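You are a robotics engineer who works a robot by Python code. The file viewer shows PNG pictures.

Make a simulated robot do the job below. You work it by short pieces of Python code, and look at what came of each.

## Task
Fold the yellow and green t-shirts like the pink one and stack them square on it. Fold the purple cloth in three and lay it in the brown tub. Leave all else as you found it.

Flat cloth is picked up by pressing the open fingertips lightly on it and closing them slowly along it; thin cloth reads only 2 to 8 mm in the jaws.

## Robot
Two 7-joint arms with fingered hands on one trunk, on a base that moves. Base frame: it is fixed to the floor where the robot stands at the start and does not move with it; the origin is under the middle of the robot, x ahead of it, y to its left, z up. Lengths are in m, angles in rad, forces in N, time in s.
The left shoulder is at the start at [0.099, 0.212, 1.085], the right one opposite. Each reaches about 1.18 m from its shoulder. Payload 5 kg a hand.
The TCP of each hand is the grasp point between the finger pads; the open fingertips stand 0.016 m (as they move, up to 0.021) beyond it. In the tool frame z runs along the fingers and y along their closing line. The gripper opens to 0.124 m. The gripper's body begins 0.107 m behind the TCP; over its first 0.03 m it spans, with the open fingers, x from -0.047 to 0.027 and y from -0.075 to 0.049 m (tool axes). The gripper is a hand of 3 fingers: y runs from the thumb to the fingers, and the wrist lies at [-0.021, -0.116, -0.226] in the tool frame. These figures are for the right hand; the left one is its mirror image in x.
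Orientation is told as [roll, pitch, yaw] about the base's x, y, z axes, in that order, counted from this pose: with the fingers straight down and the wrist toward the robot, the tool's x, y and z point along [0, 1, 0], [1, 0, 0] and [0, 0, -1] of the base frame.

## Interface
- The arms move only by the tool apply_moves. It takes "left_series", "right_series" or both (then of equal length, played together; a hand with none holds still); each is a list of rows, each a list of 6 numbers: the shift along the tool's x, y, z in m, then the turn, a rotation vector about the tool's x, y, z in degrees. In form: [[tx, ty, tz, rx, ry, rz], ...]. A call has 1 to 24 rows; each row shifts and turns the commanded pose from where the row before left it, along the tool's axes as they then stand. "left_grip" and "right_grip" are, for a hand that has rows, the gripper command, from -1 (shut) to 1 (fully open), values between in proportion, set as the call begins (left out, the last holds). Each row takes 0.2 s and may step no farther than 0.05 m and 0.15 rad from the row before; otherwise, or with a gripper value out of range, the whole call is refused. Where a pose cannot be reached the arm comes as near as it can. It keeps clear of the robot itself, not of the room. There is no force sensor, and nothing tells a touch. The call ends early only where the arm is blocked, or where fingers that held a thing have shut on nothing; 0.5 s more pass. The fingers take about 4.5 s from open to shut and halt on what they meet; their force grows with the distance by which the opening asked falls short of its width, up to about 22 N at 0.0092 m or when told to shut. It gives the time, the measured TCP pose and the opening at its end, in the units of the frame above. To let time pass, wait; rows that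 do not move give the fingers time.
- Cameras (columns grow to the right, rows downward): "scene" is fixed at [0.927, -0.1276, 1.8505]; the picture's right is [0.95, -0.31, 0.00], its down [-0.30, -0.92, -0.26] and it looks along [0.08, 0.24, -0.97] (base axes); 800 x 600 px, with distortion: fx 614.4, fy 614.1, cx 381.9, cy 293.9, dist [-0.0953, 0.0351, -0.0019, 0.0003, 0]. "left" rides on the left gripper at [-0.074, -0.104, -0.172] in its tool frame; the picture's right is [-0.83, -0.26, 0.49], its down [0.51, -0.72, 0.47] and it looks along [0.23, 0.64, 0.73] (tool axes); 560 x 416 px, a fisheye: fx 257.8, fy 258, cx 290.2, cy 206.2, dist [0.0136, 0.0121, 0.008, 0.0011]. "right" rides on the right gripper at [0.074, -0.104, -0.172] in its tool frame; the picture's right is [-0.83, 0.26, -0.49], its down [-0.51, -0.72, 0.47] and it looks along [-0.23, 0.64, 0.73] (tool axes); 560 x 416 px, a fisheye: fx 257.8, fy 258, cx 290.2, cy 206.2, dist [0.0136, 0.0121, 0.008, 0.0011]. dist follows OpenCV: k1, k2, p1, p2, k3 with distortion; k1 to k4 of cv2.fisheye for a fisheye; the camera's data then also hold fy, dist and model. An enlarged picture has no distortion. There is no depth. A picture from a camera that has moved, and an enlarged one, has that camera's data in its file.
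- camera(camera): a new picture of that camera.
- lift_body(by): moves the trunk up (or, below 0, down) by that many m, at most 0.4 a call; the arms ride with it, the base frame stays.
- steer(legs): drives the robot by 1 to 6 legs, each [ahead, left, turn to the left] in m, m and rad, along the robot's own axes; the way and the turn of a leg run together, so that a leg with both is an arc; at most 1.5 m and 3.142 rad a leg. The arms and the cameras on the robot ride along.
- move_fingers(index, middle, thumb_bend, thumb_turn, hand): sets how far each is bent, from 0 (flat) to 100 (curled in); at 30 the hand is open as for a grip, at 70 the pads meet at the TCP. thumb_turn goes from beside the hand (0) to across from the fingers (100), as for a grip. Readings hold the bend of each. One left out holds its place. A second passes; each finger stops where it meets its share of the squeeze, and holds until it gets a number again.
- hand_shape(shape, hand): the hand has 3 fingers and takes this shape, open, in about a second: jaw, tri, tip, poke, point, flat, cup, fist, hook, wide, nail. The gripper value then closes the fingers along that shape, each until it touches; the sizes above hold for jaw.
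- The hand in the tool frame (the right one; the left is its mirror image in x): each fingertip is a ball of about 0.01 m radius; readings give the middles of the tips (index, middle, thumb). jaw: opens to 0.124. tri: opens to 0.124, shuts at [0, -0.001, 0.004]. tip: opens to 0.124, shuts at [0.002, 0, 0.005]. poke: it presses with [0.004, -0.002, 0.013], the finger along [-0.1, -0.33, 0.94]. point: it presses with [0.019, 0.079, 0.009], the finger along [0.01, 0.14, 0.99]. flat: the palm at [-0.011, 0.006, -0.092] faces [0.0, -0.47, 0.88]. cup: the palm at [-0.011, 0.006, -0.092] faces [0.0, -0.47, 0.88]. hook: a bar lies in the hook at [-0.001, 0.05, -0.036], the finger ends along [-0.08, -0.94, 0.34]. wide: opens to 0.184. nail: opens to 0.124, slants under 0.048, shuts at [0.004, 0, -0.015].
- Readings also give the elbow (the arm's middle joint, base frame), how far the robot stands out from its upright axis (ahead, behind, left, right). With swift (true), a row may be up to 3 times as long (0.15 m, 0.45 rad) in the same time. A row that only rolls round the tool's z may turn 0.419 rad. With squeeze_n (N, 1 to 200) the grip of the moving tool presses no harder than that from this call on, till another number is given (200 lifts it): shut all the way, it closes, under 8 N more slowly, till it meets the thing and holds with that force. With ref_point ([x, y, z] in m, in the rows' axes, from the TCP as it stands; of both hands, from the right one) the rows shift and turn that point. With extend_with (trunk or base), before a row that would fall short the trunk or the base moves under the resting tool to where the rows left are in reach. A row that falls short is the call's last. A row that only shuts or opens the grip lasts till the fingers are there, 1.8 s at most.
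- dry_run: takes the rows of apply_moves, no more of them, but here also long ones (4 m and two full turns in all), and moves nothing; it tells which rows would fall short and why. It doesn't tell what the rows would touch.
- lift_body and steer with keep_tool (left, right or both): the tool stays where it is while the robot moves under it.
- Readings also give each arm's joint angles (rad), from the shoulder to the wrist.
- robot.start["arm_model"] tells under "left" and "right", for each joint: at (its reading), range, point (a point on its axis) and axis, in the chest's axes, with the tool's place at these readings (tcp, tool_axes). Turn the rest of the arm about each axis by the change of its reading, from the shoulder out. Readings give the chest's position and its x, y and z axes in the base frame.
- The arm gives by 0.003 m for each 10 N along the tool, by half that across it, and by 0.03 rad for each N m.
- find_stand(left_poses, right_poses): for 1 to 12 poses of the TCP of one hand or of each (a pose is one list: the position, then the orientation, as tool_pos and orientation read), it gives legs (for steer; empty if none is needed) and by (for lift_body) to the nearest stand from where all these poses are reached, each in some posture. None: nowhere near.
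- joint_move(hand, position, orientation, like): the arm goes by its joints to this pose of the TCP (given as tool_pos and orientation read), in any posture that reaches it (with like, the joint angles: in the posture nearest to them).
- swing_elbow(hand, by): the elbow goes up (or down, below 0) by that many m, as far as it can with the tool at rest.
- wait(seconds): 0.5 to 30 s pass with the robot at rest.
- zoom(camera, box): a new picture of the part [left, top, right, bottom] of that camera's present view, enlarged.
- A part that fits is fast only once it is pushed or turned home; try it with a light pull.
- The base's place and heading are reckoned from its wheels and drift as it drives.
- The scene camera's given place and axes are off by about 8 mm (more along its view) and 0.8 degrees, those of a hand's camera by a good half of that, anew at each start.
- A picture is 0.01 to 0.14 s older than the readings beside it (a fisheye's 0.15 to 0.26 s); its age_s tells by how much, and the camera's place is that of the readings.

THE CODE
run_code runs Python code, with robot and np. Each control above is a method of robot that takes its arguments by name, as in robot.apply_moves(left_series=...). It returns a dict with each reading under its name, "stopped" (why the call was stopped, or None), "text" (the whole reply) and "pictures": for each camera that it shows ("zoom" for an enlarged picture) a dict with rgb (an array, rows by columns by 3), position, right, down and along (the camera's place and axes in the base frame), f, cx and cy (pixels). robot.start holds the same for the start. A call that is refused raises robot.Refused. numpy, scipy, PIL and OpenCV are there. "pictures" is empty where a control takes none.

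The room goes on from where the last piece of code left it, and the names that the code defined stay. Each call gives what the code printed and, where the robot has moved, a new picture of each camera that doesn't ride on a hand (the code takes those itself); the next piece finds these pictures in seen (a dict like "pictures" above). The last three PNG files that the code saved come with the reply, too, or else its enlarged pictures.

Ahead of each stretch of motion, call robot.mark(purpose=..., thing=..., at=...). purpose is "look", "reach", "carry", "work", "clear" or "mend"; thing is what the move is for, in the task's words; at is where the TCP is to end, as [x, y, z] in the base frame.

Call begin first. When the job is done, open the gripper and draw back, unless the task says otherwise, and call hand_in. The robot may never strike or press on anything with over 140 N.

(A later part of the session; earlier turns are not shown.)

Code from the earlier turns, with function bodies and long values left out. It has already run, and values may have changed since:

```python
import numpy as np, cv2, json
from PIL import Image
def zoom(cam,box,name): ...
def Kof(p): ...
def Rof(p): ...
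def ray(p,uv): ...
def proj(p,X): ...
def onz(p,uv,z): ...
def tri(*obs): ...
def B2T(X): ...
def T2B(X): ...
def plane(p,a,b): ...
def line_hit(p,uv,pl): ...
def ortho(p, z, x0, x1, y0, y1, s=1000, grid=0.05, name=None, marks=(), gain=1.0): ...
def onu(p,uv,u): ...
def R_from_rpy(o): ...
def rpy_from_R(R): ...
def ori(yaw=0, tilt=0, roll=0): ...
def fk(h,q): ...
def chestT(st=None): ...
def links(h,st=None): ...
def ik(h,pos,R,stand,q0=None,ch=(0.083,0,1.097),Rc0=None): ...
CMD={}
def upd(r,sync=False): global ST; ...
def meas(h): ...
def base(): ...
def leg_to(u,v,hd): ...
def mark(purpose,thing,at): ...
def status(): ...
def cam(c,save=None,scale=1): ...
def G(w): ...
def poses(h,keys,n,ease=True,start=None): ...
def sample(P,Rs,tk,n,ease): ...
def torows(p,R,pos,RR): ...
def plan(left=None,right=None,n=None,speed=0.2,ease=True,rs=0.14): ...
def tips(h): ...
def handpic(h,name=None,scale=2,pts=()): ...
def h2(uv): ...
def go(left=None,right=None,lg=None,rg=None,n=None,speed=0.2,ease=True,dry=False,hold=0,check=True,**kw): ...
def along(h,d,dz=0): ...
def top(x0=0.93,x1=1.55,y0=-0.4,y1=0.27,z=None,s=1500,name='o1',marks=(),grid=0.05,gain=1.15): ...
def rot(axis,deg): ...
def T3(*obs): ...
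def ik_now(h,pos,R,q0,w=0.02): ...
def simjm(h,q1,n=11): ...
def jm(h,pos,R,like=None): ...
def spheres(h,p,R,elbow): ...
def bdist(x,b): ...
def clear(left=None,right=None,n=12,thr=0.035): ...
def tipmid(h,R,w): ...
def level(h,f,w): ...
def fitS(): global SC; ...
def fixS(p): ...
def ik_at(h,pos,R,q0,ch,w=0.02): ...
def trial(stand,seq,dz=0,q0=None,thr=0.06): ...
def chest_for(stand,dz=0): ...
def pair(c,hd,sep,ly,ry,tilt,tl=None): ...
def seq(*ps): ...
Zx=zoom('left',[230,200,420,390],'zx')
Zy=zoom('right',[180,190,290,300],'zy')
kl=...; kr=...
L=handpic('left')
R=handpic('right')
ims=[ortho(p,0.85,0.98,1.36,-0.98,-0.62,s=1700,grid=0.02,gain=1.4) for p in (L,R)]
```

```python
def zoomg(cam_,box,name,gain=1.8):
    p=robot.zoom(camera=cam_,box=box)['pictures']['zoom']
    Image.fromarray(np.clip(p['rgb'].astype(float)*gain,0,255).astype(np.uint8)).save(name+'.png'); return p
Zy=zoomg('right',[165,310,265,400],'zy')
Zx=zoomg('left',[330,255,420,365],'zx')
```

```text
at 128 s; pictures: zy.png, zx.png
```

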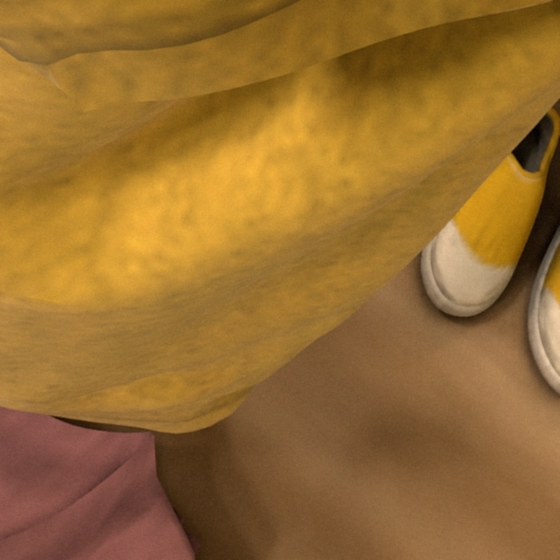

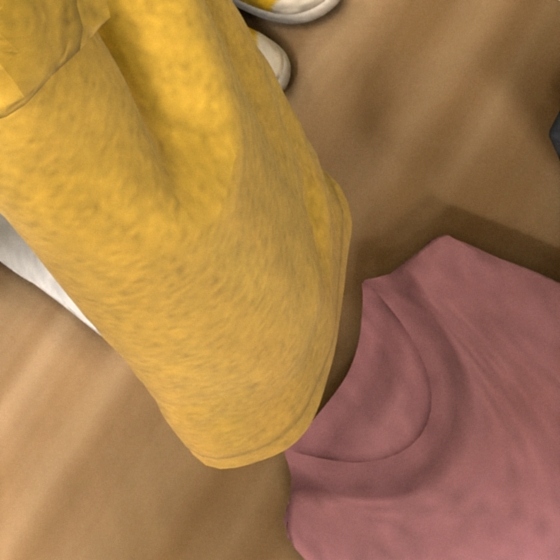

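```python
def pair(c,hd,sep,ly,ry,tilt,tl=None,dz=0):
    d=np.array([-np.sin(np.radians(hd)),np.cos(np.radians(hd)),0])*sep/2+np.array([0,0,dz/2]); c=np.array(c,float)
    return (c+d,ori(ly,tilt if tl is None else tl)),(c-d,ori(ry,tilt))
kl,kr=seq(pair((1.172,-0.795,1.20),40,0.125,-36,13,22,dz=0.012),pair((1.16,-0.812,1.175),38,0.125,-38,11,22,dz=0.012),pair((1.11,-0.812,1.125),28,0.125,-48,2,20),pair((1.055,-0.805,1.072),14,0.125,-64,-13,17),pair((1.01,-0.80,1.03),4,0.125,-75,-24,14))
clear(kl,kr,thr=0.06)
mark('carry','yellow t-shirt',kr[-1][0])
r=go(kl,kr,speed=0.09); status()
Zy=zoomg('right',[100,170,300,370],'zy')
Zx=zoomg('left',[230,200,420,390],'zx')
Zz=zoomg('scene',[600,480,780,600],'zz')
```

```text
left end q [ 1.4   0.35 -1.24  1.95  0.53 -1.23  0.84] elbow [ 1.18 -0.19  1.11]
right end q [ 0.8   0.76 -0.28  1.99  0.71 -1.24  0.29] elbow [ 0.47 -0.75  1.02]
clear N 12 {('LR', 'palm', 'cam'): (0.042, 11), ('LR', 'knuckle', 'palm'): (0.04, 11), ('LR', 'knuckle', 'cam'): (0.058, 11), ('LR', 'knuckle', 'thumbbase'): (0.058, 11)}
t 132.4 base [  0.609  -0.18  -38.044] chest [ 0.6297 -0.1966  1.3254]
left tcp [ 1.005  -0.7377  1.0293] err [-0.0007 -0.0001 -0.0007] rot err [ 0.002 -0.002  0.001] w 0.0 elbow [ 1.18 -0.19  1.11] q [ 1.41  0.35 -1.25  1.95  0.53 -1.23  0.84] bend [69.0, 72.0, 70.0, 100.0]
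right tcp [ 1.0134 -0.8634  1.0299] err [-0.001  -0.001  -0.0001] rot err [ 0.002 -0.003 -0.   ] w 0.0 elbow [ 0.46 -0.75  1.02] q [ 0.8   0.78 -0.3   1.99  0.72 -1.22  0.31] bend [68.0, 71.0, 70.0, 100.0]
at 133 s; pictures: scene, zy.png, zx.png, zz.png
```

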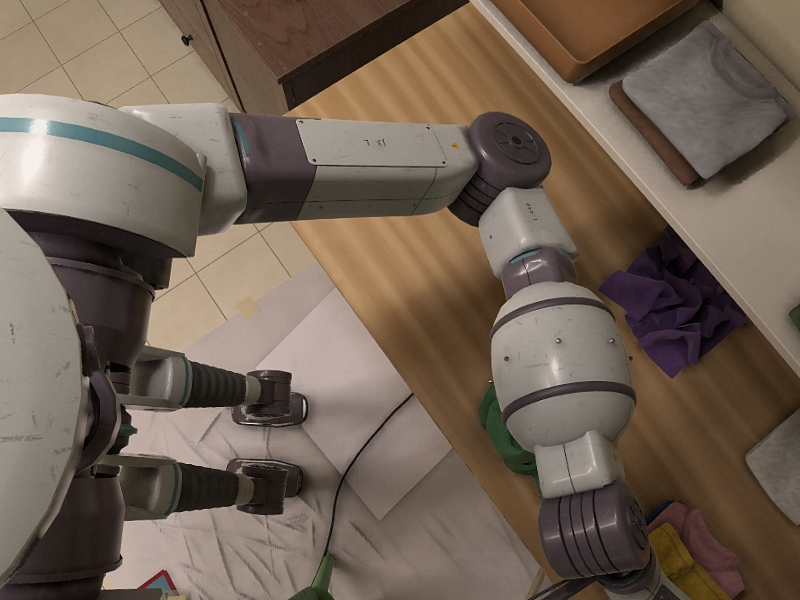

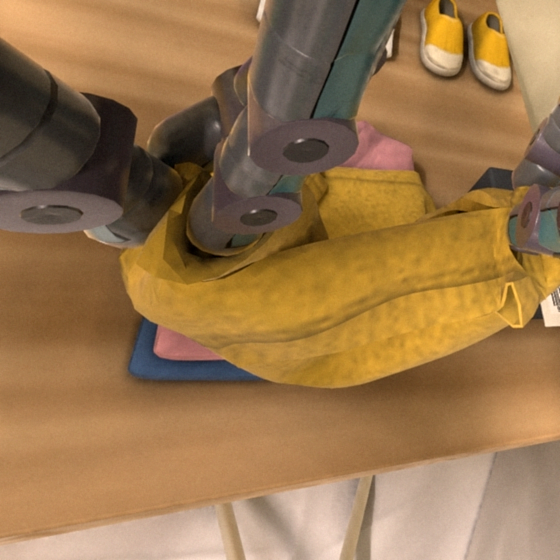

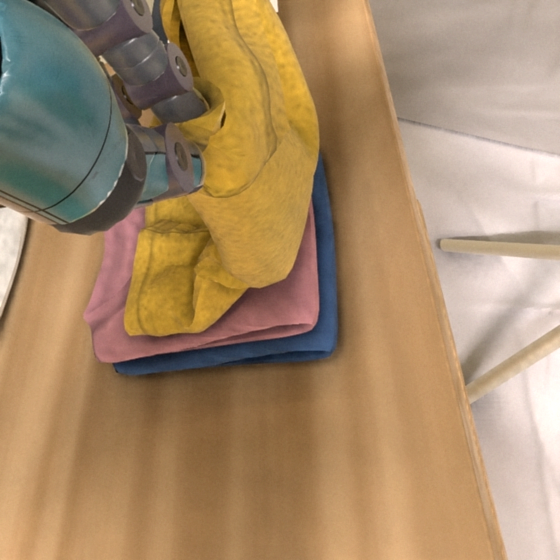

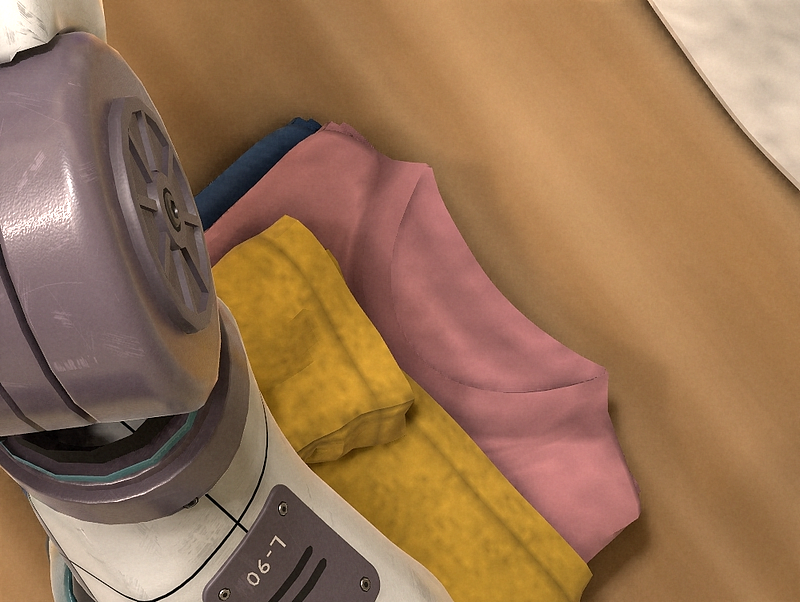

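```python
lay=[pair((1.10,-0.10,1.24),-50,0.125,-75,-22,28),pair((1.055,0.10,1.17),-55,0.125,-82,-28,25),pair((1.08,0.0,1.06),-62,0.125,-85,-32,15),pair((1.15,-0.13,0.92),-65,0.125,-85,-34,5),pair((1.19,-0.22,0.805),-65,0.125,-85,-34,-8),pair((1.215,-0.28,0.80),-65,0.125,-85,-34,0),
pair((1.135,-0.09,0.80),-65,0.115,-90,-40,0)]
for s in [(0.47,0.10,-25),(0.50,0.18,-30),(0.45,0.0,-15)]: trial(s,lay,thr=0.05)
kl,kr=seq(pair((1.07,-0.795,1.12),0,0.125,-70,-19,18),pair((1.11,-0.77,1.225),-12,0.125,-66,-14,25),pair((1.10,-0.66,1.245),-35,0.125,-72,-20,28))
clear(kl,kr,thr=0.08)
```

```text
stand (0.47, 0.1, -25) 0
0  | l e0.001 q2 1.00 q4 2.07 q6 -0.92 elb [0.99 0.52 1.18] {} | r e0.001 q2 0.30 q4 2.32 q6 -1.96 elb [ 0.74 -0.39  1.09] {} (0.084, 'knuckle', 'knuckle')
1  | l e0.001 q2 1.58 q4 2.15 q6 -0.64 elb [0.83 0.69 1.32] {} | r e0.001 q2 0.03 q4 2.24 q6 -1.96 elb [ 0.85 -0.29  1.45] {} (0.08, 'knuckle', 'knuckle')
2  | l e0.000 q2 1.21 q4 2.02 q6 -0.79 elb [0.94 0.6  1.22] {} | r e0.000 q2 0.23 q4 2.21 q6 -1.76 elb [ 0.82 -0.38  1.38] {} (0.065, 'knuckle', 'knuckle')
3  | l e0.000 q2 0.80 q4 1.62 q6 -0.88 elb [1.02 0.43 1.15] {} | r e0.000 q2 0.41 q4 1.95 q6 -1.37 elb [ 0.76 -0.45  1.31] {} (0.05, 'cam', 'cam')
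4  | l e0.000 q2 0.45 q4 1.16 q6 -0.97 elb [1.04 0.27 1.12] {'shelf': (0.032, 'wrist'), 'tub': (0.049, 'wrist')} | r e0.000 q2 0.45 q4 1.59 q6 -1.05 elb [ 0.75 -0.46  1.25] {} (0.016, 'cam', 'cam')
5  | l e0.000 q2 0.34 q4 0.97 q6 -0.87 elb [1.03 0.22 1.11] {'shelf': (0.027, 'wrist'), 'tub': (0.047, 'wrist')} | r e0.000 q2 0.49 q4 1.54 q6 -0.99 elb [ 0.73 -0.47  1.25] {} (0.037, 'cam', 'cam')
6  | l e0.000 q2 0.79 q4 1.54 q6 -0.84 elb [1.   0.43 1.11] {} | r e0.000 q2 0.30 q4 1.79 q6 -1.39 elb [ 0.79 -0.41  1.22] {} (0.025, 'cam', 'cam')
stand (0.5, 0.18, -30) 0
0  | l e0.001 q2 1.02 q4 2.12 q6 -0.86 elb [1.06 0.55 1.21] {} | r e0.000 q2 0.28 q4 2.34 q6 -1.87 elb [ 0.7  -0.31  1.04] {} (0.084, 'knuckle', 'knuckle')
1  | l e0.001 q2 1.58 q4 2.27 q6 -0.54 elb [0.91 0.74 1.32] {} | r e0.001 q2 -0.31 q4 2.36 q6 -1.96 elb [0.69 0.02 0.92] {} (0.08, 'knuckle', 'knuckle')
2  | l e0.000 q2 1.20 q4 2.10 q6 -0.72 elb [1.02 0.63 1.23] {} | r e0.000 q2 -0.19 q4 2.29 q6 -1.84 elb [ 0.63 -0.01  0.88] {} (0.065, 'knuckle', 'knuckle')
3  | l e0.000 q2 0.80 q4 1.66 q6 -0.82 elb [1.08 0.45 1.16] {} | r e0.000 q2 -0.09 q4 1.96 q6 -1.61 elb [ 0.61 -0.06  0.88] {} (0.05, 'cam', 'cam')
4  | l e0.000 q2 0.44 q4 1.16 q6 -0.93 elb [1.08 0.29 1.13] {'shelf': (0.032, 'wrist'), 'tub': (0.049, 'wrist')} | r e0.000 q2 -0.05 q4 1.56 q6 -1.51 elb [ 0.65 -0.11  0.9 ] {} (0.016, 'cam', 'cam')
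5  | l e0.000 q2 0.33 q4 0.96 q6 -0.81 elb [1.07 0.24 1.11] {'shelf': (0.027, 'wrist'), 'tub': (0.047, 'wrist')} | r e0.000 q2 -0.01 q4 1.50 q6 -1.32 elb [ 0.64 -0.14  0.9 ] {} (0.037, 'cam', 'cam')
6  | l e0.000 q2 0.78 q4 1.58 q6 -0.78 elb [1.06 0.46 1.12] {} | r e0.000 q2 -0.14 q4 1.82 q6 -1.48 elb [ 0.57 -0.01  0.86] {} (0.025, 'cam', 'cam')
stand (0.45, 0.0, -15) 0
0  | l e0.001 q2 0.80 q4 1.96 q6 -1.12 elb [0.91 0.44 1.12] {} | r e0.002 q2 0.50 q4 2.31 q6 -1.96 elb [ 0.81 -0.52  1.33] {} (0.084, 'knuckle', 'knuckle')
1  | l e0.000 q2 0.97 q4 1.97 q6 -1.31 elb [0.79 0.54 1.09] {} | r e0.001 q2 -0.06 q4 2.11 q6 -1.96 elb [ 0.89 -0.27  1.48] {} (0.08, 'knuckle', 'knuckle')
2  | l e0.000 q2 0.79 q4 1.89 q6 -1.35 elb [0.84 0.46 1.05] {} | r e0.000 q2 0.13 q4 2.14 q6 -1.79 elb [ 0.88 -0.37  1.42] {} (0.065, 'knuckle', 'knuckle')
3  | l e0.000 q2 0.51 q4 1.54 q6 -1.32 elb [0.9  0.32 1.02] {} | r e0.000 q2 0.36 q4 1.96 q6 -1.43 elb [ 0.85 -0.47  1.34] {} (0.05, 'cam', 'cam')
4  | l e0.000 q2 0.26 q4 1.11 q6 -1.27 elb [0.93 0.19 1.03] {'shelf': (0.032, 'wrist'), 'tub': (0.049, 'wrist')} | r e0.000 q2 0.46 q4 1.67 q6 -1.09 elb [ 0.82 -0.51  1.28] {} (0.016, 'cam', 'cam')
5  | l e0.000 q2 0.15 q4 0.92 q6 -1.15 elb [0.94 0.14 1.04] {'shelf': (0.027, 'wrist'), 'tub': (0.047, 'wrist')} | r e0.000 q2 0.50 q4 1.64 q6 -1.07 elb [ 0.8  -0.53  1.28] {} (0.037, 'cam', 'cam')
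6  | l e0.000 q2 0.53 q4 1.45 q6 -1.26 elb [0.87 0.33 0.99] {} | r e0.000 q2 0.25 q4 1.78 q6 -1.43 elb [ 0.87 -0.42  1.25] {} (0.025, 'cam', 'cam')
left end q [ 1.52  0.72 -0.96  2.19  0.77 -1.16  0.76] elbow [ 1.24 -0.03  1.2 ]
right end q [ 1.11  0.62 -0.38  2.27  0.63 -1.5   0.52] elbow [ 0.59 -0.77  1.06]
clear N 12 {('left', 'elbow', 'shelf'): (0.071, 11), ('left', 'elbow', 'tub'): (0.052, 11), ('LR', 'palm', 'cam'): (0.044, 0), ('LR', 'knuckle', 'palm'): (0.042, 0), ('LR', 'knuckle', 'knuckle'): (0.065, 0), ('LR', 'knuckle', 'cam'): (0.06, 0), ('LR', 'knuckle', 'thumbbase'): (0.06, 0), ('LR', 'cam', 'cam'): (0.076, 0)}
at 133 s; pictures: none, as the robot has not moved
```

```python
kl,kr=seq(pair((1.07,-0.795,1.12),0,0.125,-70,-19,18),pair((1.11,-0.78,1.225),-12,0.125,-64,-12,25),pair((1.115,-0.70,1.25),-32,0.125,-68,-16,30))
clear(kl,kr,thr=0.07)
mark('mend','yellow t-shirt',(1.03,-0.28,1.25))
r=go(kl,kr,speed=0.14); status()
r=upd(robot.steer(legs=[leg_to(0.45,0.06,-20)]),True); status()
```

```text
left end q [ 1.54  0.64 -0.98  2.12  0.65 -1.19  0.82] elbow [ 1.24 -0.07  1.2 ]
right end q [ 1.1   0.64 -0.33  2.16  0.72 -1.36  0.39] elbow [ 0.58 -0.78  1.06]
clear N 12 {('left', 'elbow', 'tub'): (0.052, 11), ('LR', 'palm', 'cam'): (0.044, 0), ('LR', 'knuckle', 'palm'): (0.042, 0), ('LR', 'knuckle', 'knuckle'): (0.065, 0), ('LR', 'knuckle', 'cam'): (0.06, 0), ('LR', 'knuckle', 'thumbbase'): (0.06, 0)}
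t 136.4 base [  0.609  -0.18  -38.044] chest [ 0.6305 -0.196   1.3246]
left tcp [ 1.148  -0.647   1.2499] err [-0.0001 -0.     -0.0001] rot err [0.001 0.001 0.001] w 0.0 elbow [ 1.24 -0.07  1.19] q [ 1.53  0.63 -0.98  2.12  0.65 -1.2   0.82] bend [69.0, 72.0, 70.0, 100.0]
right tcp [ 1.0818 -0.7522  1.2502] err [-0.      0.0008  0.0002] rot err [ 0.003 -0.001  0.001] w 0.0 elbow [ 0.57 -0.78  1.06] q [ 1.1   0.65 -0.33  2.16  0.73 -1.36  0.39] bend [68.0, 71.0, 70.0, 100.0]
t 139.1 base [  0.449   0.064 -20.054] chest [0.4751 0.0539 1.3246]
left tcp [ 1.1077 -0.2116  1.2493] err [0. 0. 0.] rot err [0. 0. 0.] w 0.0 elbow [1.01 0.36 1.19] q [ 1.53  0.63 -0.98  2.12  0.66 -1.2   0.82] bend [69.0, 72.0, 70.0, 100.0]
right tcp [ 1.0783 -0.3328  1.2494] err [0. 0. 0.] rot err [0. 0. 0.] w 0.0 elbow [ 0.6  -0.51  1.06] q [ 1.1   0.65 -0.33  2.16  0.73 -1.35  0.39] bend [68.0, 71.0, 70.0, 100.0]
at 139 s; pictures: scene
```

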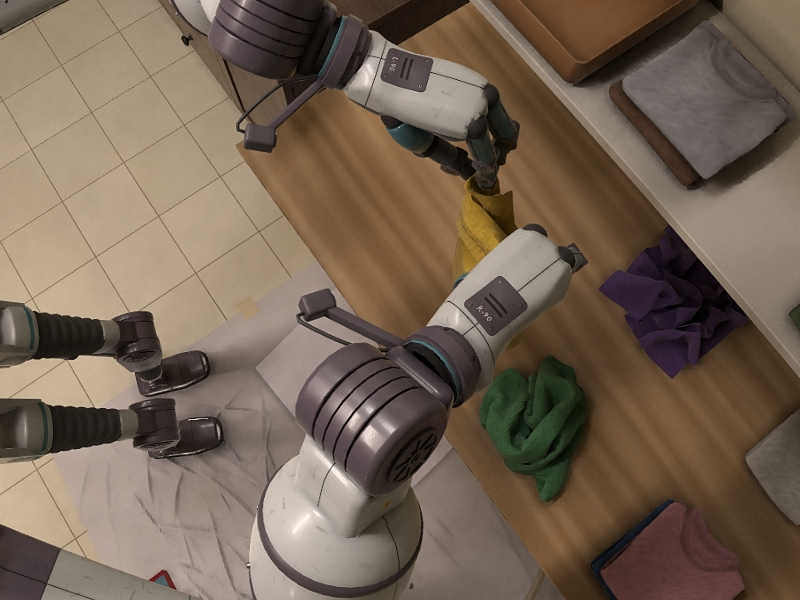

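```python
kl,kr=seq(pair((1.085,-0.08,1.225),-30,0.125,-58,-6,28),pair((1.075,0.095,1.18),-42,0.125,-66,-12,28))
clear(kl,kr,thr=0.06)
mark('mend','yellow t-shirt',kr[-1][0])
r=go(kl,kr,speed=0.16,hold=2); status()
Zz=zoomg('scene',[230,0,480,250],'zz',1.4)
L=handpic('left')
```

```text
left end q [ 1.21  1.55 -0.86  2.16  1.94 -0.5  -0.41] elbow [0.77 0.68 1.31]
right end q [ 1.13 -0.04 -1.    2.25 -0.25 -1.99  0.78] elbow [ 0.77 -0.23  1.  ]
clear N 12 {}
t 142.8 base [  0.449   0.064 -20.054] chest [0.475  0.0544 1.3241]
left tcp [1.1169 0.142  1.1802] err [0.0001 0.0006 0.0002] rot err [-0.002 -0.001  0.001] w 0.0 elbow [0.77 0.68 1.31] q [ 1.2   1.54 -0.84  2.16  1.94 -0.5  -0.41] bend [69.0, 72.0, 70.0, 100.0]
right tcp [1.0321 0.0497 1.1809] err [-0.001   0.0012  0.0009] rot err [0.004 0.001 0.002] w 0.0 elbow [ 0.83 -0.34  1.17] q [ 1.56  0.16 -1.3   2.26  0.19 -2.    1.34] bend [68.0, 71.0, 70.0, 100.0]
at 143 s; pictures: scene, zz.png, left.png
```

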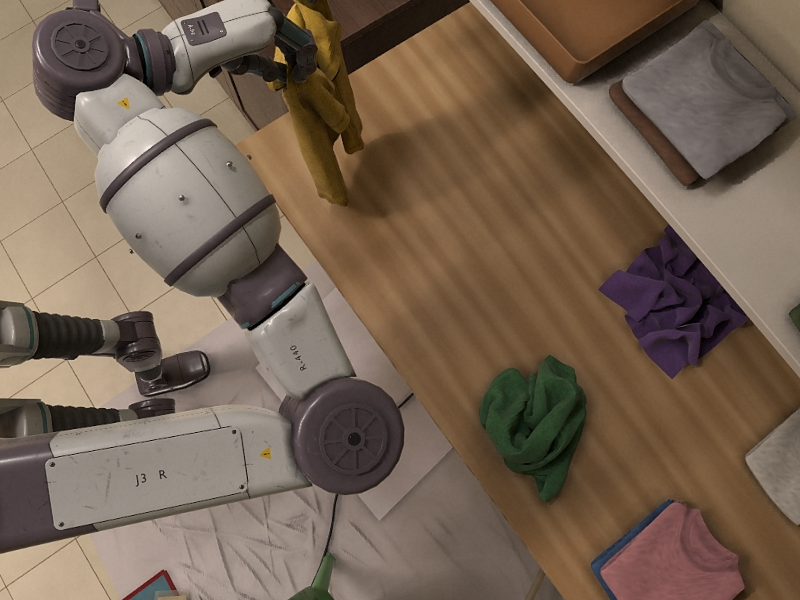

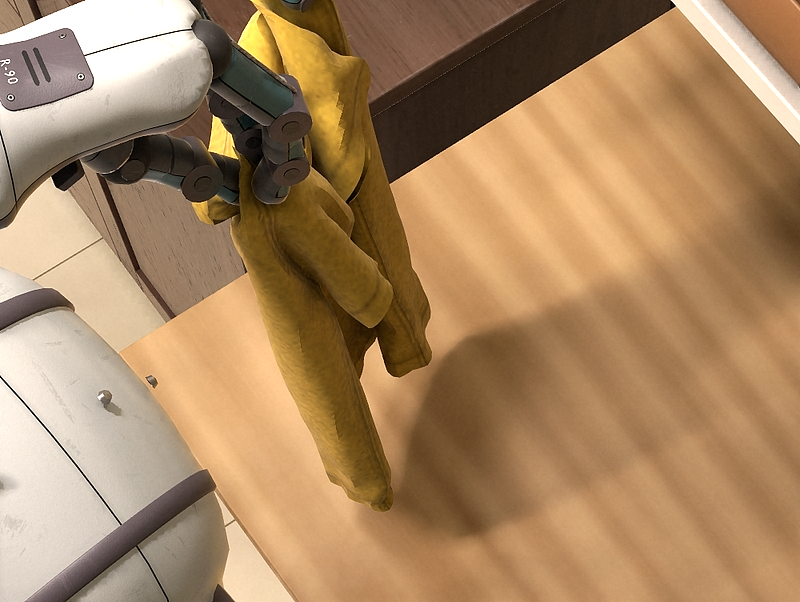

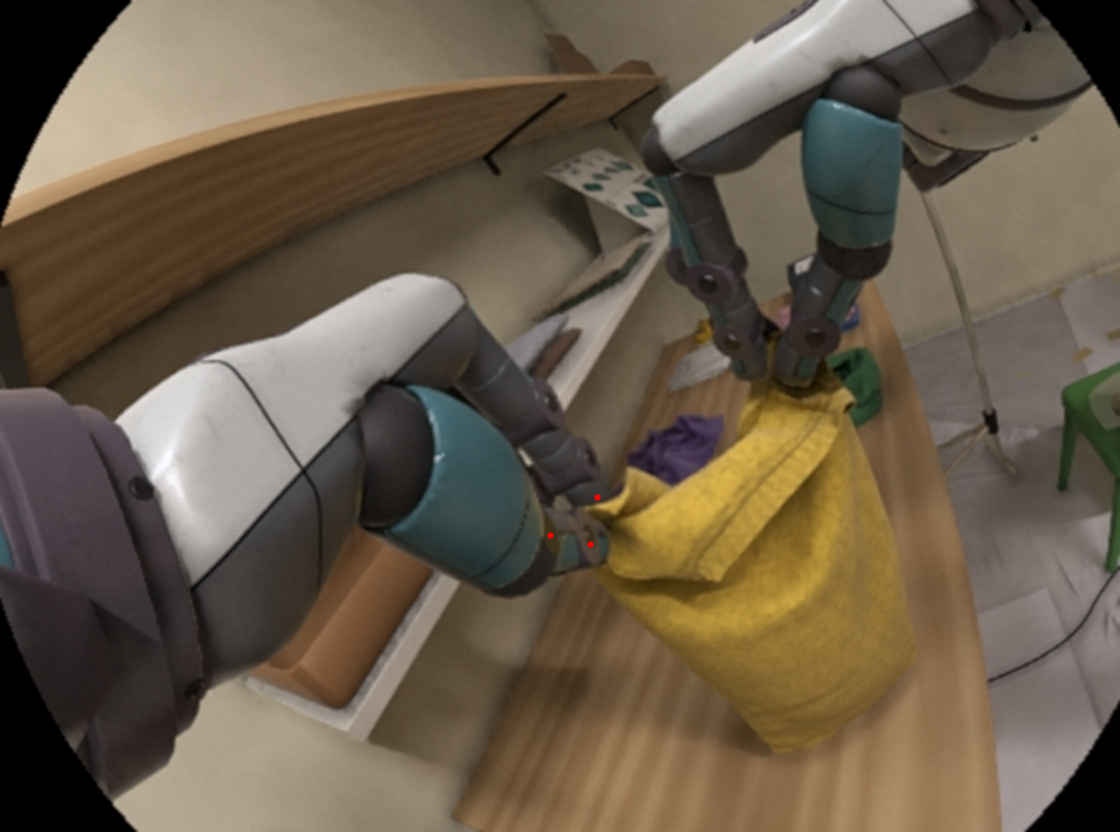

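```python
Zs_=fixS(Zz)
for z in (0.79,0.81): print(z,B2T(onz(Zs_,[(385,510),(332,483),(430,362),(395,376),(360,375)],z)),B2T(onz(L,h2([(912,660),(860,715),(780,752)]),z)))
print('sleeve tip',B2T(onz(Zs_,(375,325),1.05)))
```

```text
0.79 [[ 1.0603 -0.004   0.79  ]
 [ 1.039   0.038   0.79  ]
 [ 1.1598  0.0812  0.79  ]
 [ 1.1301  0.0867  0.79  ]
 [ 1.1078  0.1031  0.79  ]] [[1.0381 0.0103 0.79  ]
 [1.0894 0.0628 0.79  ]
 [1.1663 0.098  0.79  ]]
0.81 [[ 1.0564 -0.0118  0.81  ]
 [ 1.0355  0.0294  0.81  ]
 [ 1.154   0.0718  0.81  ]
 [ 1.1249  0.0772  0.81  ]
 [ 1.103   0.0933  0.81  ]] [[1.0357 0.0208 0.81  ]
 [1.085  0.0712 0.81  ]
 [1.1588 0.105  0.81  ]]
sleeve tip [[ 1.0709 -0.0025  1.05  ]]
at 143 s; pictures: none, as the robot has not moved
```

```python
kl,kr=seq(pair((1.135,0.12,1.168),-42,0.125,-66,-12,28),pair((1.125,0.112,1.145),-43,0.125,-66,-12,27),pair((1.088,0.062,1.118),-46,0.125,-68,-14,25),pair((1.085,-0.01,1.06),-56,0.125,-76,-22,20),pair((1.125,-0.125,0.95),-66,0.125,-84,-32,12),pair((1.175,-0.235,0.845),-70,0.125,-88,-36,3))
clear(kl,kr,thr=0.05,n=20)
mark('mend','yellow t-shirt',kr[-1][0])
r=go(kl,kr,speed=0.13); status()
top(x0=0.95,x1=1.38,y0=-0.36,y1=0.2,s=1800,z=0.78,gain=1.3);
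L=handpic('left');R=handpic('right')
```

```text
left end q [ 1.39  0.44 -1.22  1.18  1.51 -0.91 -0.66] elbow [1.   0.27 1.11]
right end q [ 1.23  0.57 -1.25  1.78  0.33 -1.49  1.41] elbow [ 0.66 -0.48  1.07]
clear N 20 {('left', 'wrist', 'shelf'): (0.033, 19), ('left', 'wrist', 'tub'): (0.047, 19), ('LR', 'knuckle', 'knuckle'): (0.048, 19), ('LR', 'cam', 'cam'): (0.047, 19)}
t 149.1 base [  0.449   0.064 -20.054] chest [0.4741 0.0548 1.3246]
left tcp [ 1.2329 -0.2137  0.8458] err [-0.0009 -0.0001  0.0008] rot err [-0.002  0.003  0.003] w 0.0 elbow [0.99 0.27 1.11] q [ 1.38  0.43 -1.2   1.18  1.5  -0.92 -0.66] bend [69.0, 72.0, 70.0, 100.0]
right tcp [ 1.1159 -0.2557  0.8455] err [-0.0004  0.0007  0.0005] rot err [-0.001  0.002 -0.001] w 0.0 elbow [ 0.66 -0.48  1.07] q [ 1.23  0.57 -1.25  1.78  0.33 -1.49  1.41] bend [68.0, 71.0, 70.0, 100.0]
at 149 s; pictures: scene, o1.png, left.png, right.png
```

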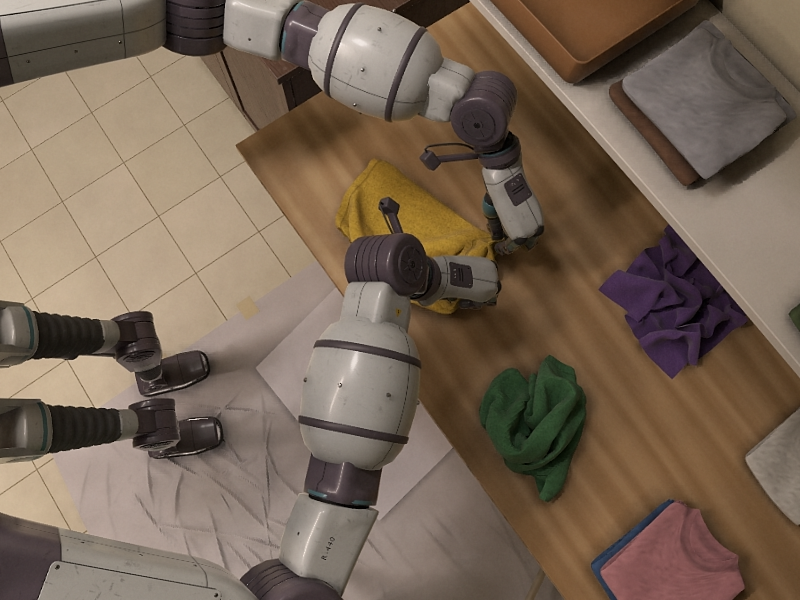

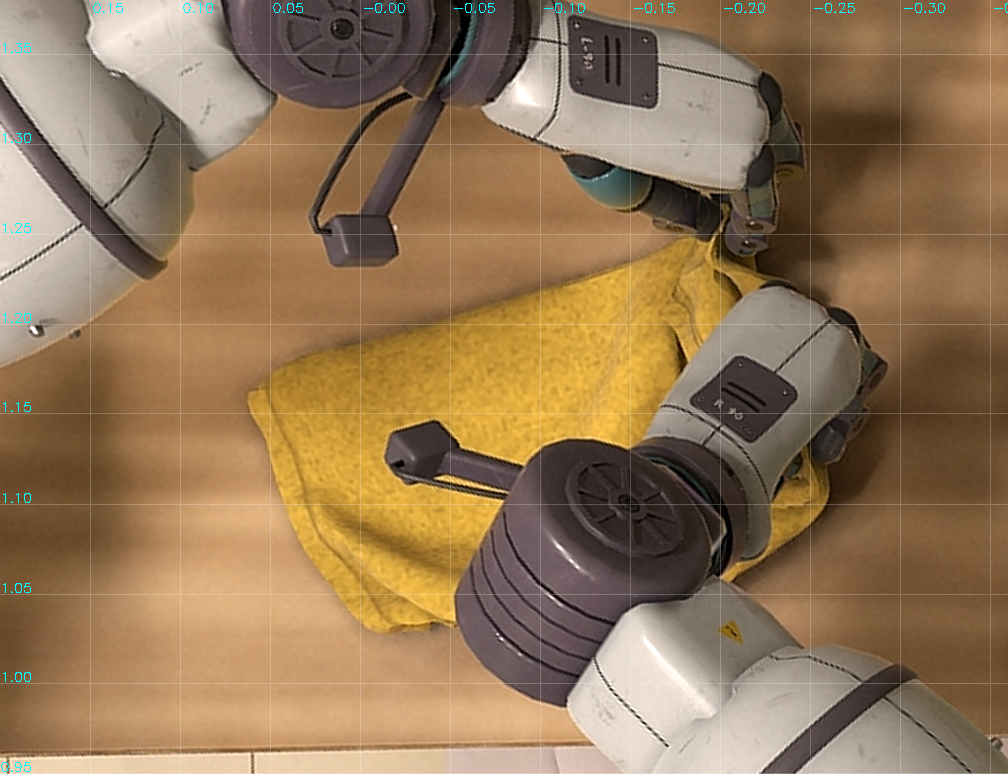

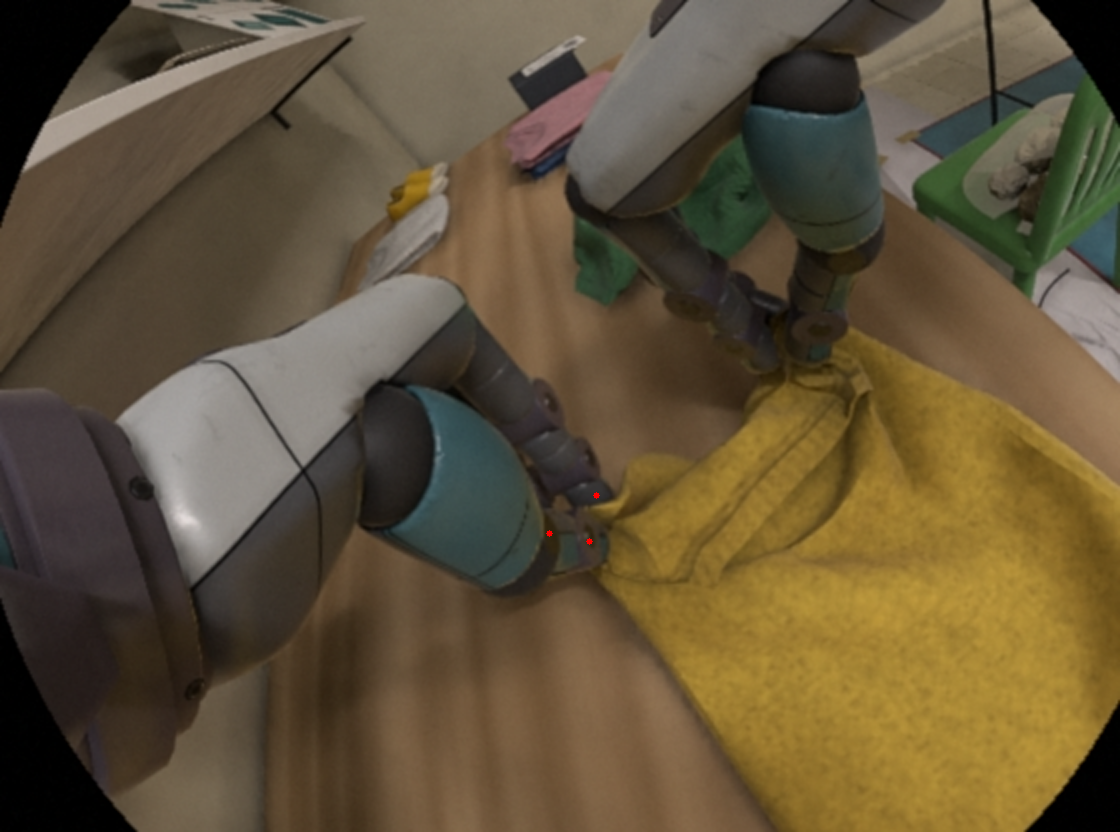

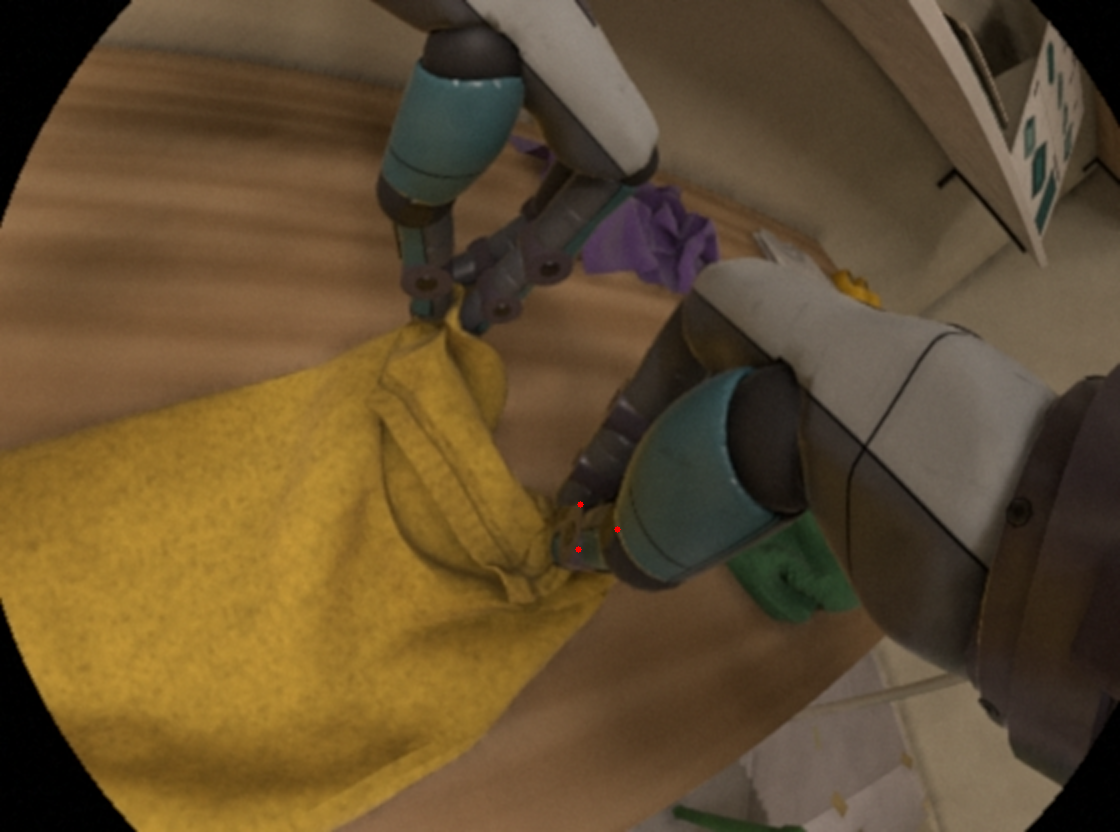

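```python
ims=[ortho(p,0.782,0.96,1.33,-0.33,0.1,s=1600,grid=0.05,gain=1.3) for p in (L,R)]
Image.fromarray(np.hstack(ims)).save('o1.png')
```

```text
at 149 s; pictures: o1.png
```

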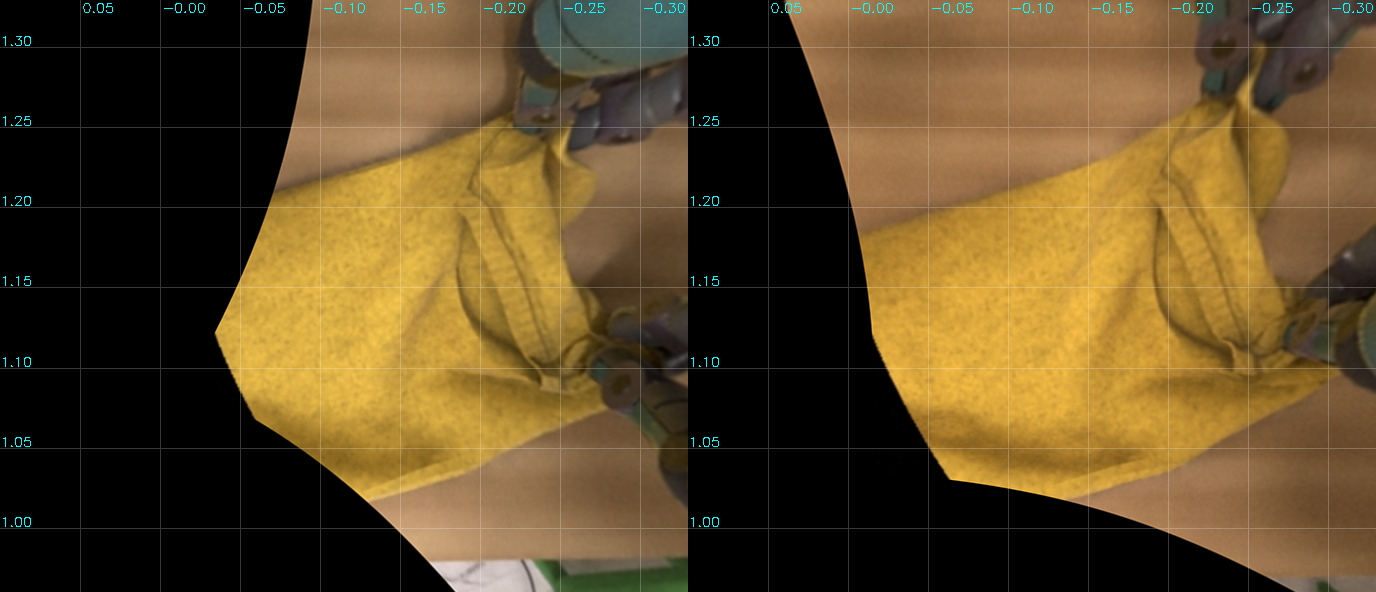

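```python
kl,kr=seq(pair((1.165,-0.20,0.98),-70,0.125,-82,-30,14),pair((1.18,-0.245,1.12),-64,0.125,-76,-22,24),pair((1.185,-0.255,1.17),-60,0.125,-74,-20,26))
k2l,k2r=seq(pair((1.188,-0.235,1.14),-62,0.125,-75,-22,25),pair((1.182,-0.15,1.06),-72,0.125,-80,-27,20),pair((1.165,-0.03,0.94),-79,0.125,-88,-35,12),pair((1.152,0.06,0.84),-81,0.125,-94,-42,4),pair((1.15,0.075,0.805),-81,0.125,-95,-44,0))
clear(kl+k2l,kr+k2r,thr=0.05,n=30)
mark('mend','yellow t-shirt',k2r[-1][0])
r=go(kl,kr,speed=0.16); 
r=go(k2l,k2r,speed=0.13); status()
top(x0=0.95,x1=1.38,y0=-0.36,y1=0.2,s=1800,z=0.78,gain=1.3);
L=handpic('left');R=handpic('right')
```

```text
left end q [ 1.17  0.89 -1.07  1.44  1.7  -1.03 -1.04] elbow [0.92 0.49 1.11]
right end q [ 1.13  0.02 -1.36  1.59  0.15 -1.85  1.7 ] elbow [ 0.76 -0.25  0.99]
clear N 30 {('left', 'wrist', 'shelf'): (0.035, 0), ('left', 'wrist', 'tub'): (0.044, 23), ('LR', 'knuckle', 'knuckle'): (0.044, 29), ('LR', 'cam', 'cam'): (0.038, 29)}
t 156.9 base [  0.449   0.064 -20.054] chest [0.4744 0.0547 1.3242]
left tcp [1.2112 0.0855 0.8049] err [-0.0005  0.0008 -0.0001] rot err [ 0.002 -0.     0.001] w 0.0 elbow [0.92 0.49 1.12] q [ 1.18  0.9  -1.1   1.44  1.71 -1.01 -1.04] bend [69.0, 72.0, 70.0, 100.0]
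right tcp [1.0883 0.0661 0.8052] err [0.0001 0.0009 0.0002] rot err [-0.005  0.002  0.003] w 0.0 elbow [ 0.76 -0.24  0.99] q [ 1.13  0.02 -1.36  1.58  0.14 -1.86  1.69] bend [68.0, 71.0, 70.0, 100.0]
at 157 s; pictures: scene, o1.png, left.png, right.png
```

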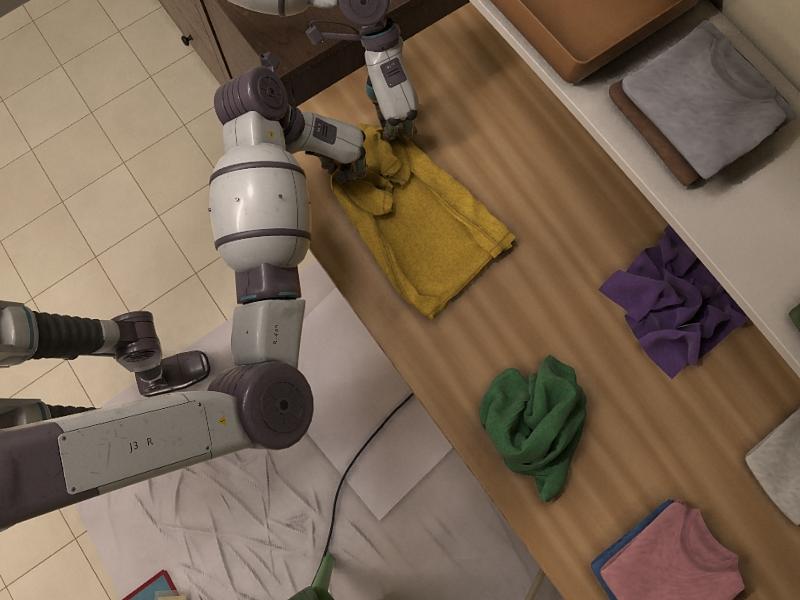

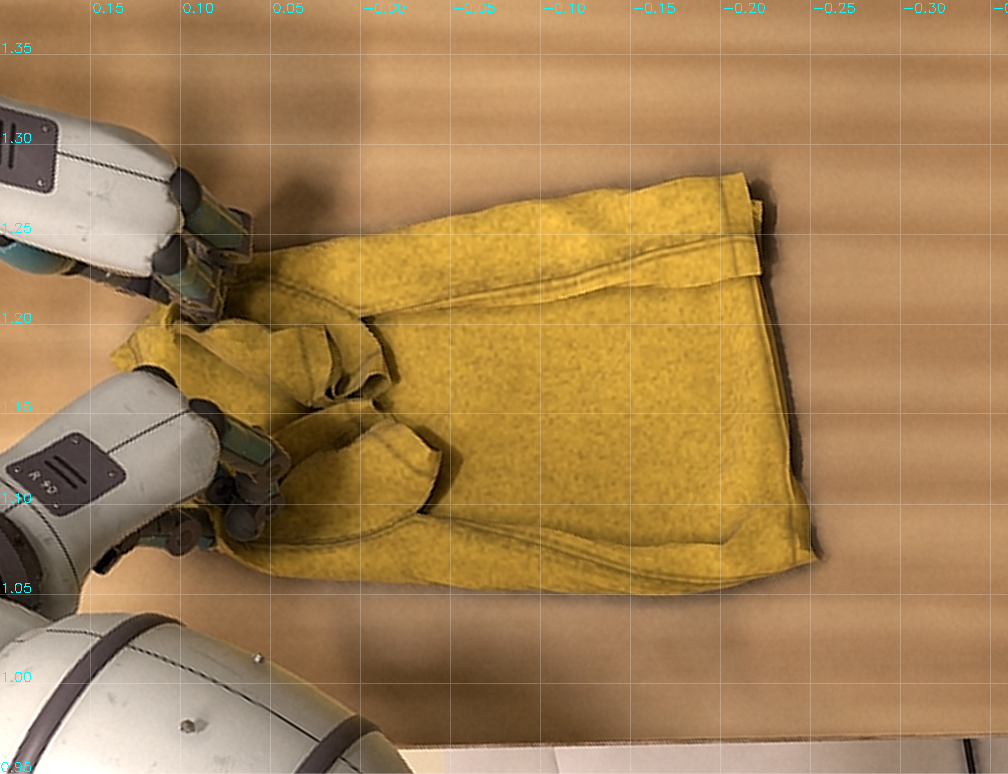

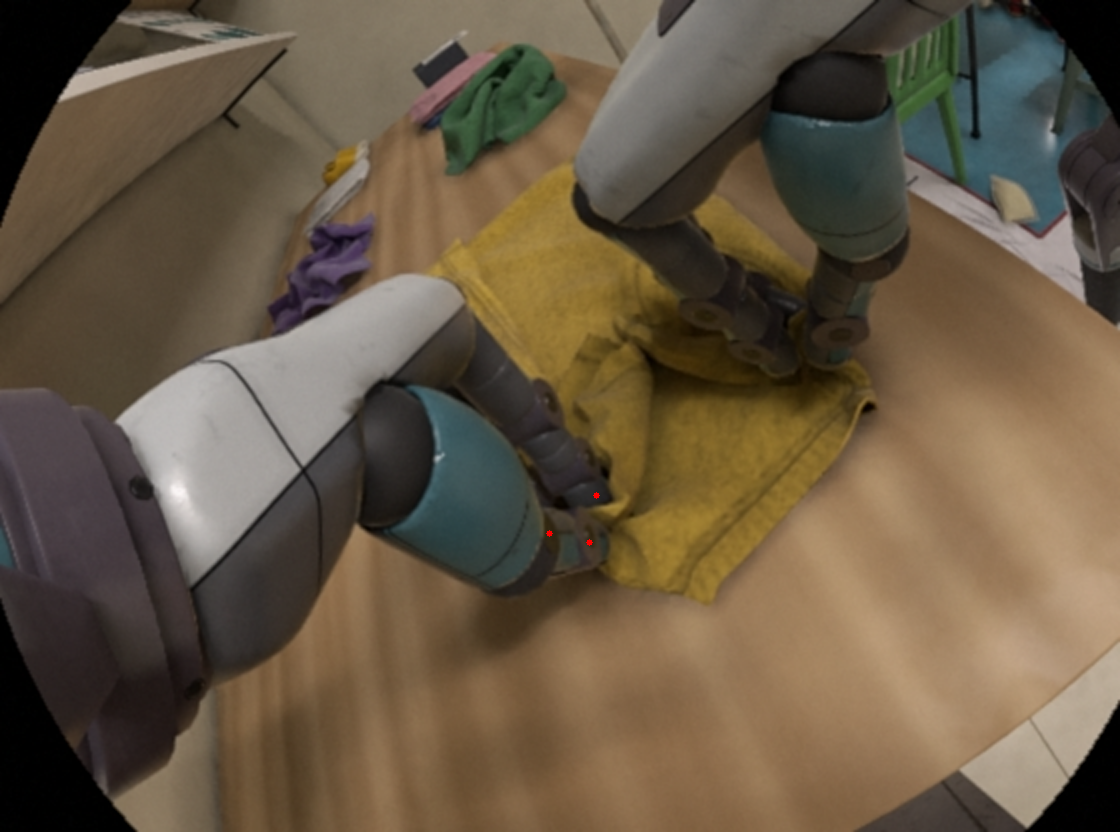

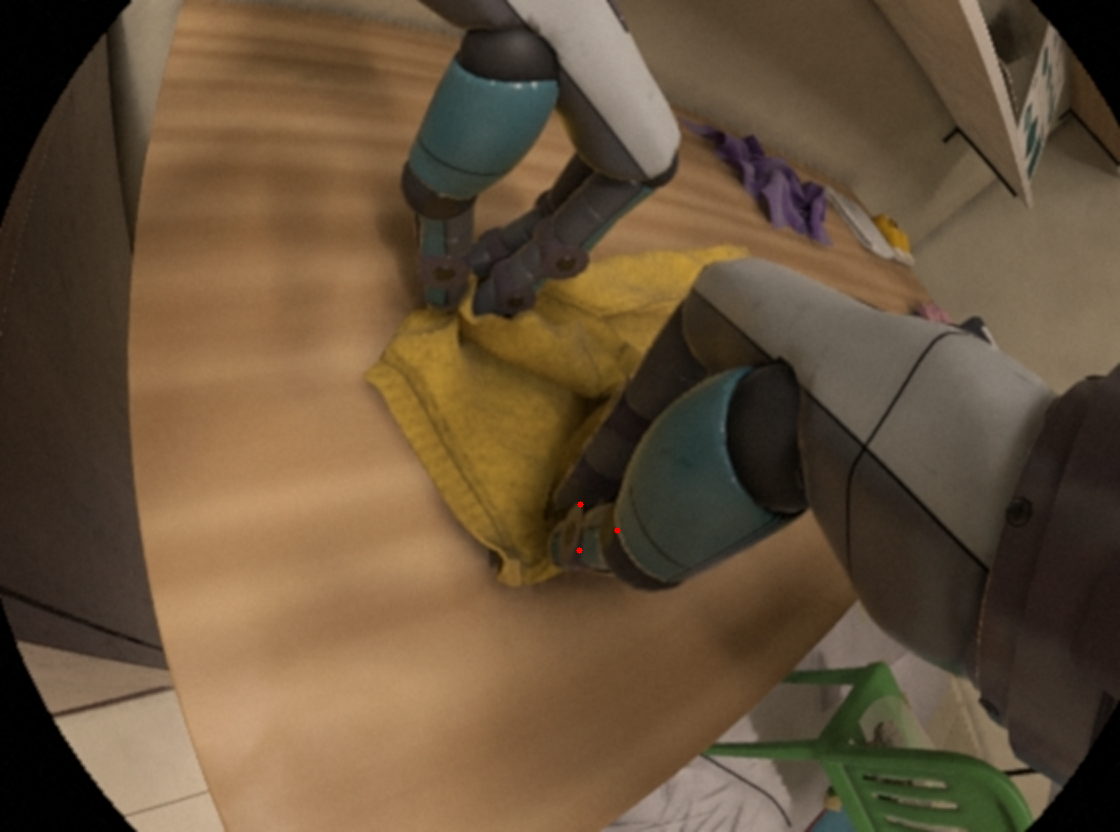

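```python
Zz=zoomg('scene',[370,200,530,330],'zz',1.4)
Zx=zoomg('left',[240,60,400,160],'zx',1.3)
```

```text
at 157 s; pictures: zz.png, zx.png
```

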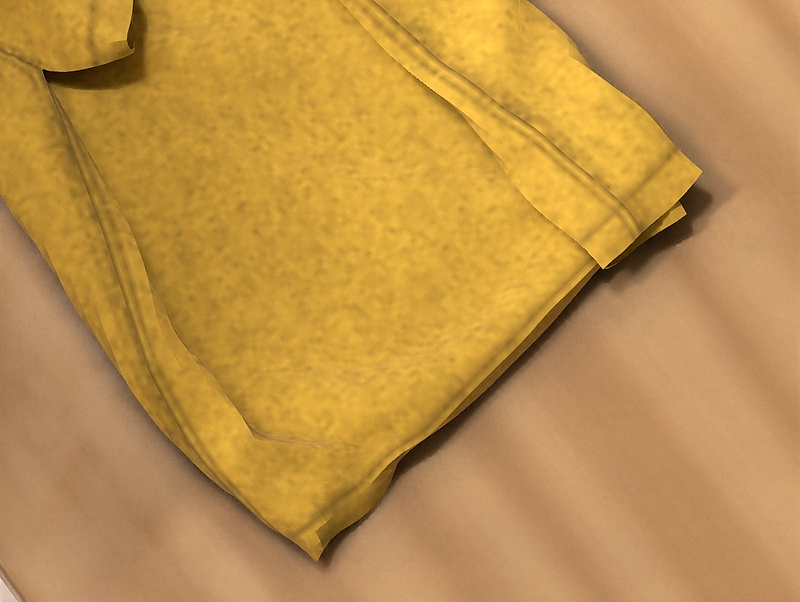

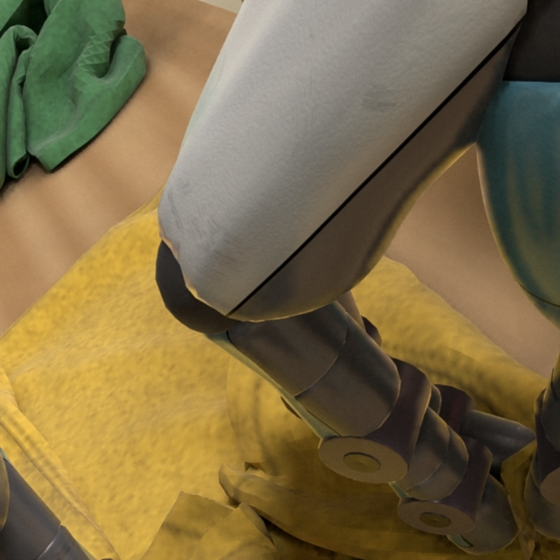

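```python
a_=np.array([-0.12,0.993,0]); c_=np.array([0.993,0.12,0])
Rr0,t=level('right',lambda t:rot(a_,-32)@ori(96,t),0.045); ti,tt=tipmid('right',Rr0,0.052); print(t,ti,tt)
pr=np.array([1.074,-0.240,0.7885])-tt; print(pr,pr+ti)
p0=CMD['right'][0].copy()
mark('clear','yellow t-shirt',p0+[0,0,0.05])
r=go(None,[(along('right',-0.010,0.0),None)],rg=G(0.035),n=6,ease=False)
kr=[(p0+[-0.012,0.0,0.045],ori(-35,5)),((1.05,-0.12,0.875),rot(a_,-15)@ori(35,0)),(pr+[-0.01,0,0.035],Rr0)]
clear(None,kr)
mark('mend','yellow t-shirt',pr)
r=go(None,kr,rg=G(0.052)); status(); print(tips('right'))
R=handpic('right')
ortho(R,0.78,0.98,1.22,-0.32,-0.08,s=2500,grid=0.02,marks=tips('right'),gain=1.3,name='o2')
top(x0=0.95,x1=1.38,y0=-0.36,y1=0.2,s=1800,z=0.78,gain=1.3);
```

```text
5.462986253158317 [-0.0108  0.0354 -0.0056] [ 0.0075 -0.0348 -0.0062]
[ 1.0665 -0.2052  0.7947] [ 1.0558 -0.1698  0.7891]
left end q [ 1.18  0.89 -1.1   1.44  1.71 -1.01 -1.04] elbow [0.92 0.49 1.12]
right end q [ 2.05  0.56 -2.5   1.7   0.41  0.37  0.16] elbow [ 0.73 -0.51  1.35]
clear N 23 {}
t 163.5 base [  0.449   0.064 -20.054] chest [0.4753 0.0544 1.3237]
left tcp [1.2104 0.0849 0.8044] err [-0.0014  0.0001 -0.0006] rot err [ 0.002 -0.     0.001] w 0.0 elbow [0.92 0.49 1.12] q [ 1.18  0.9  -1.1   1.45  1.71 -1.01 -1.03] bend [69.0, 72.0, 70.0, 100.0]
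right tcp [ 1.0554 -0.2044  0.8291] err [-0.0012  0.0008 -0.0006] rot err [-0.001  0.003 -0.003] w 0.0506 elbow [ 0.73 -0.51  1.35] q [ 2.06  0.56 -2.51  1.7   0.42  0.37  0.15] bend [53.0, 53.0, 55.0, 100.0]
[[ 1.0452 -0.1687  0.8232]
 [ 1.0658 -0.1667  0.8367]
 [ 1.0624 -0.2395  0.823 ]]
at 164 s; pictures: scene, right.png, o2.png, o1.png
```

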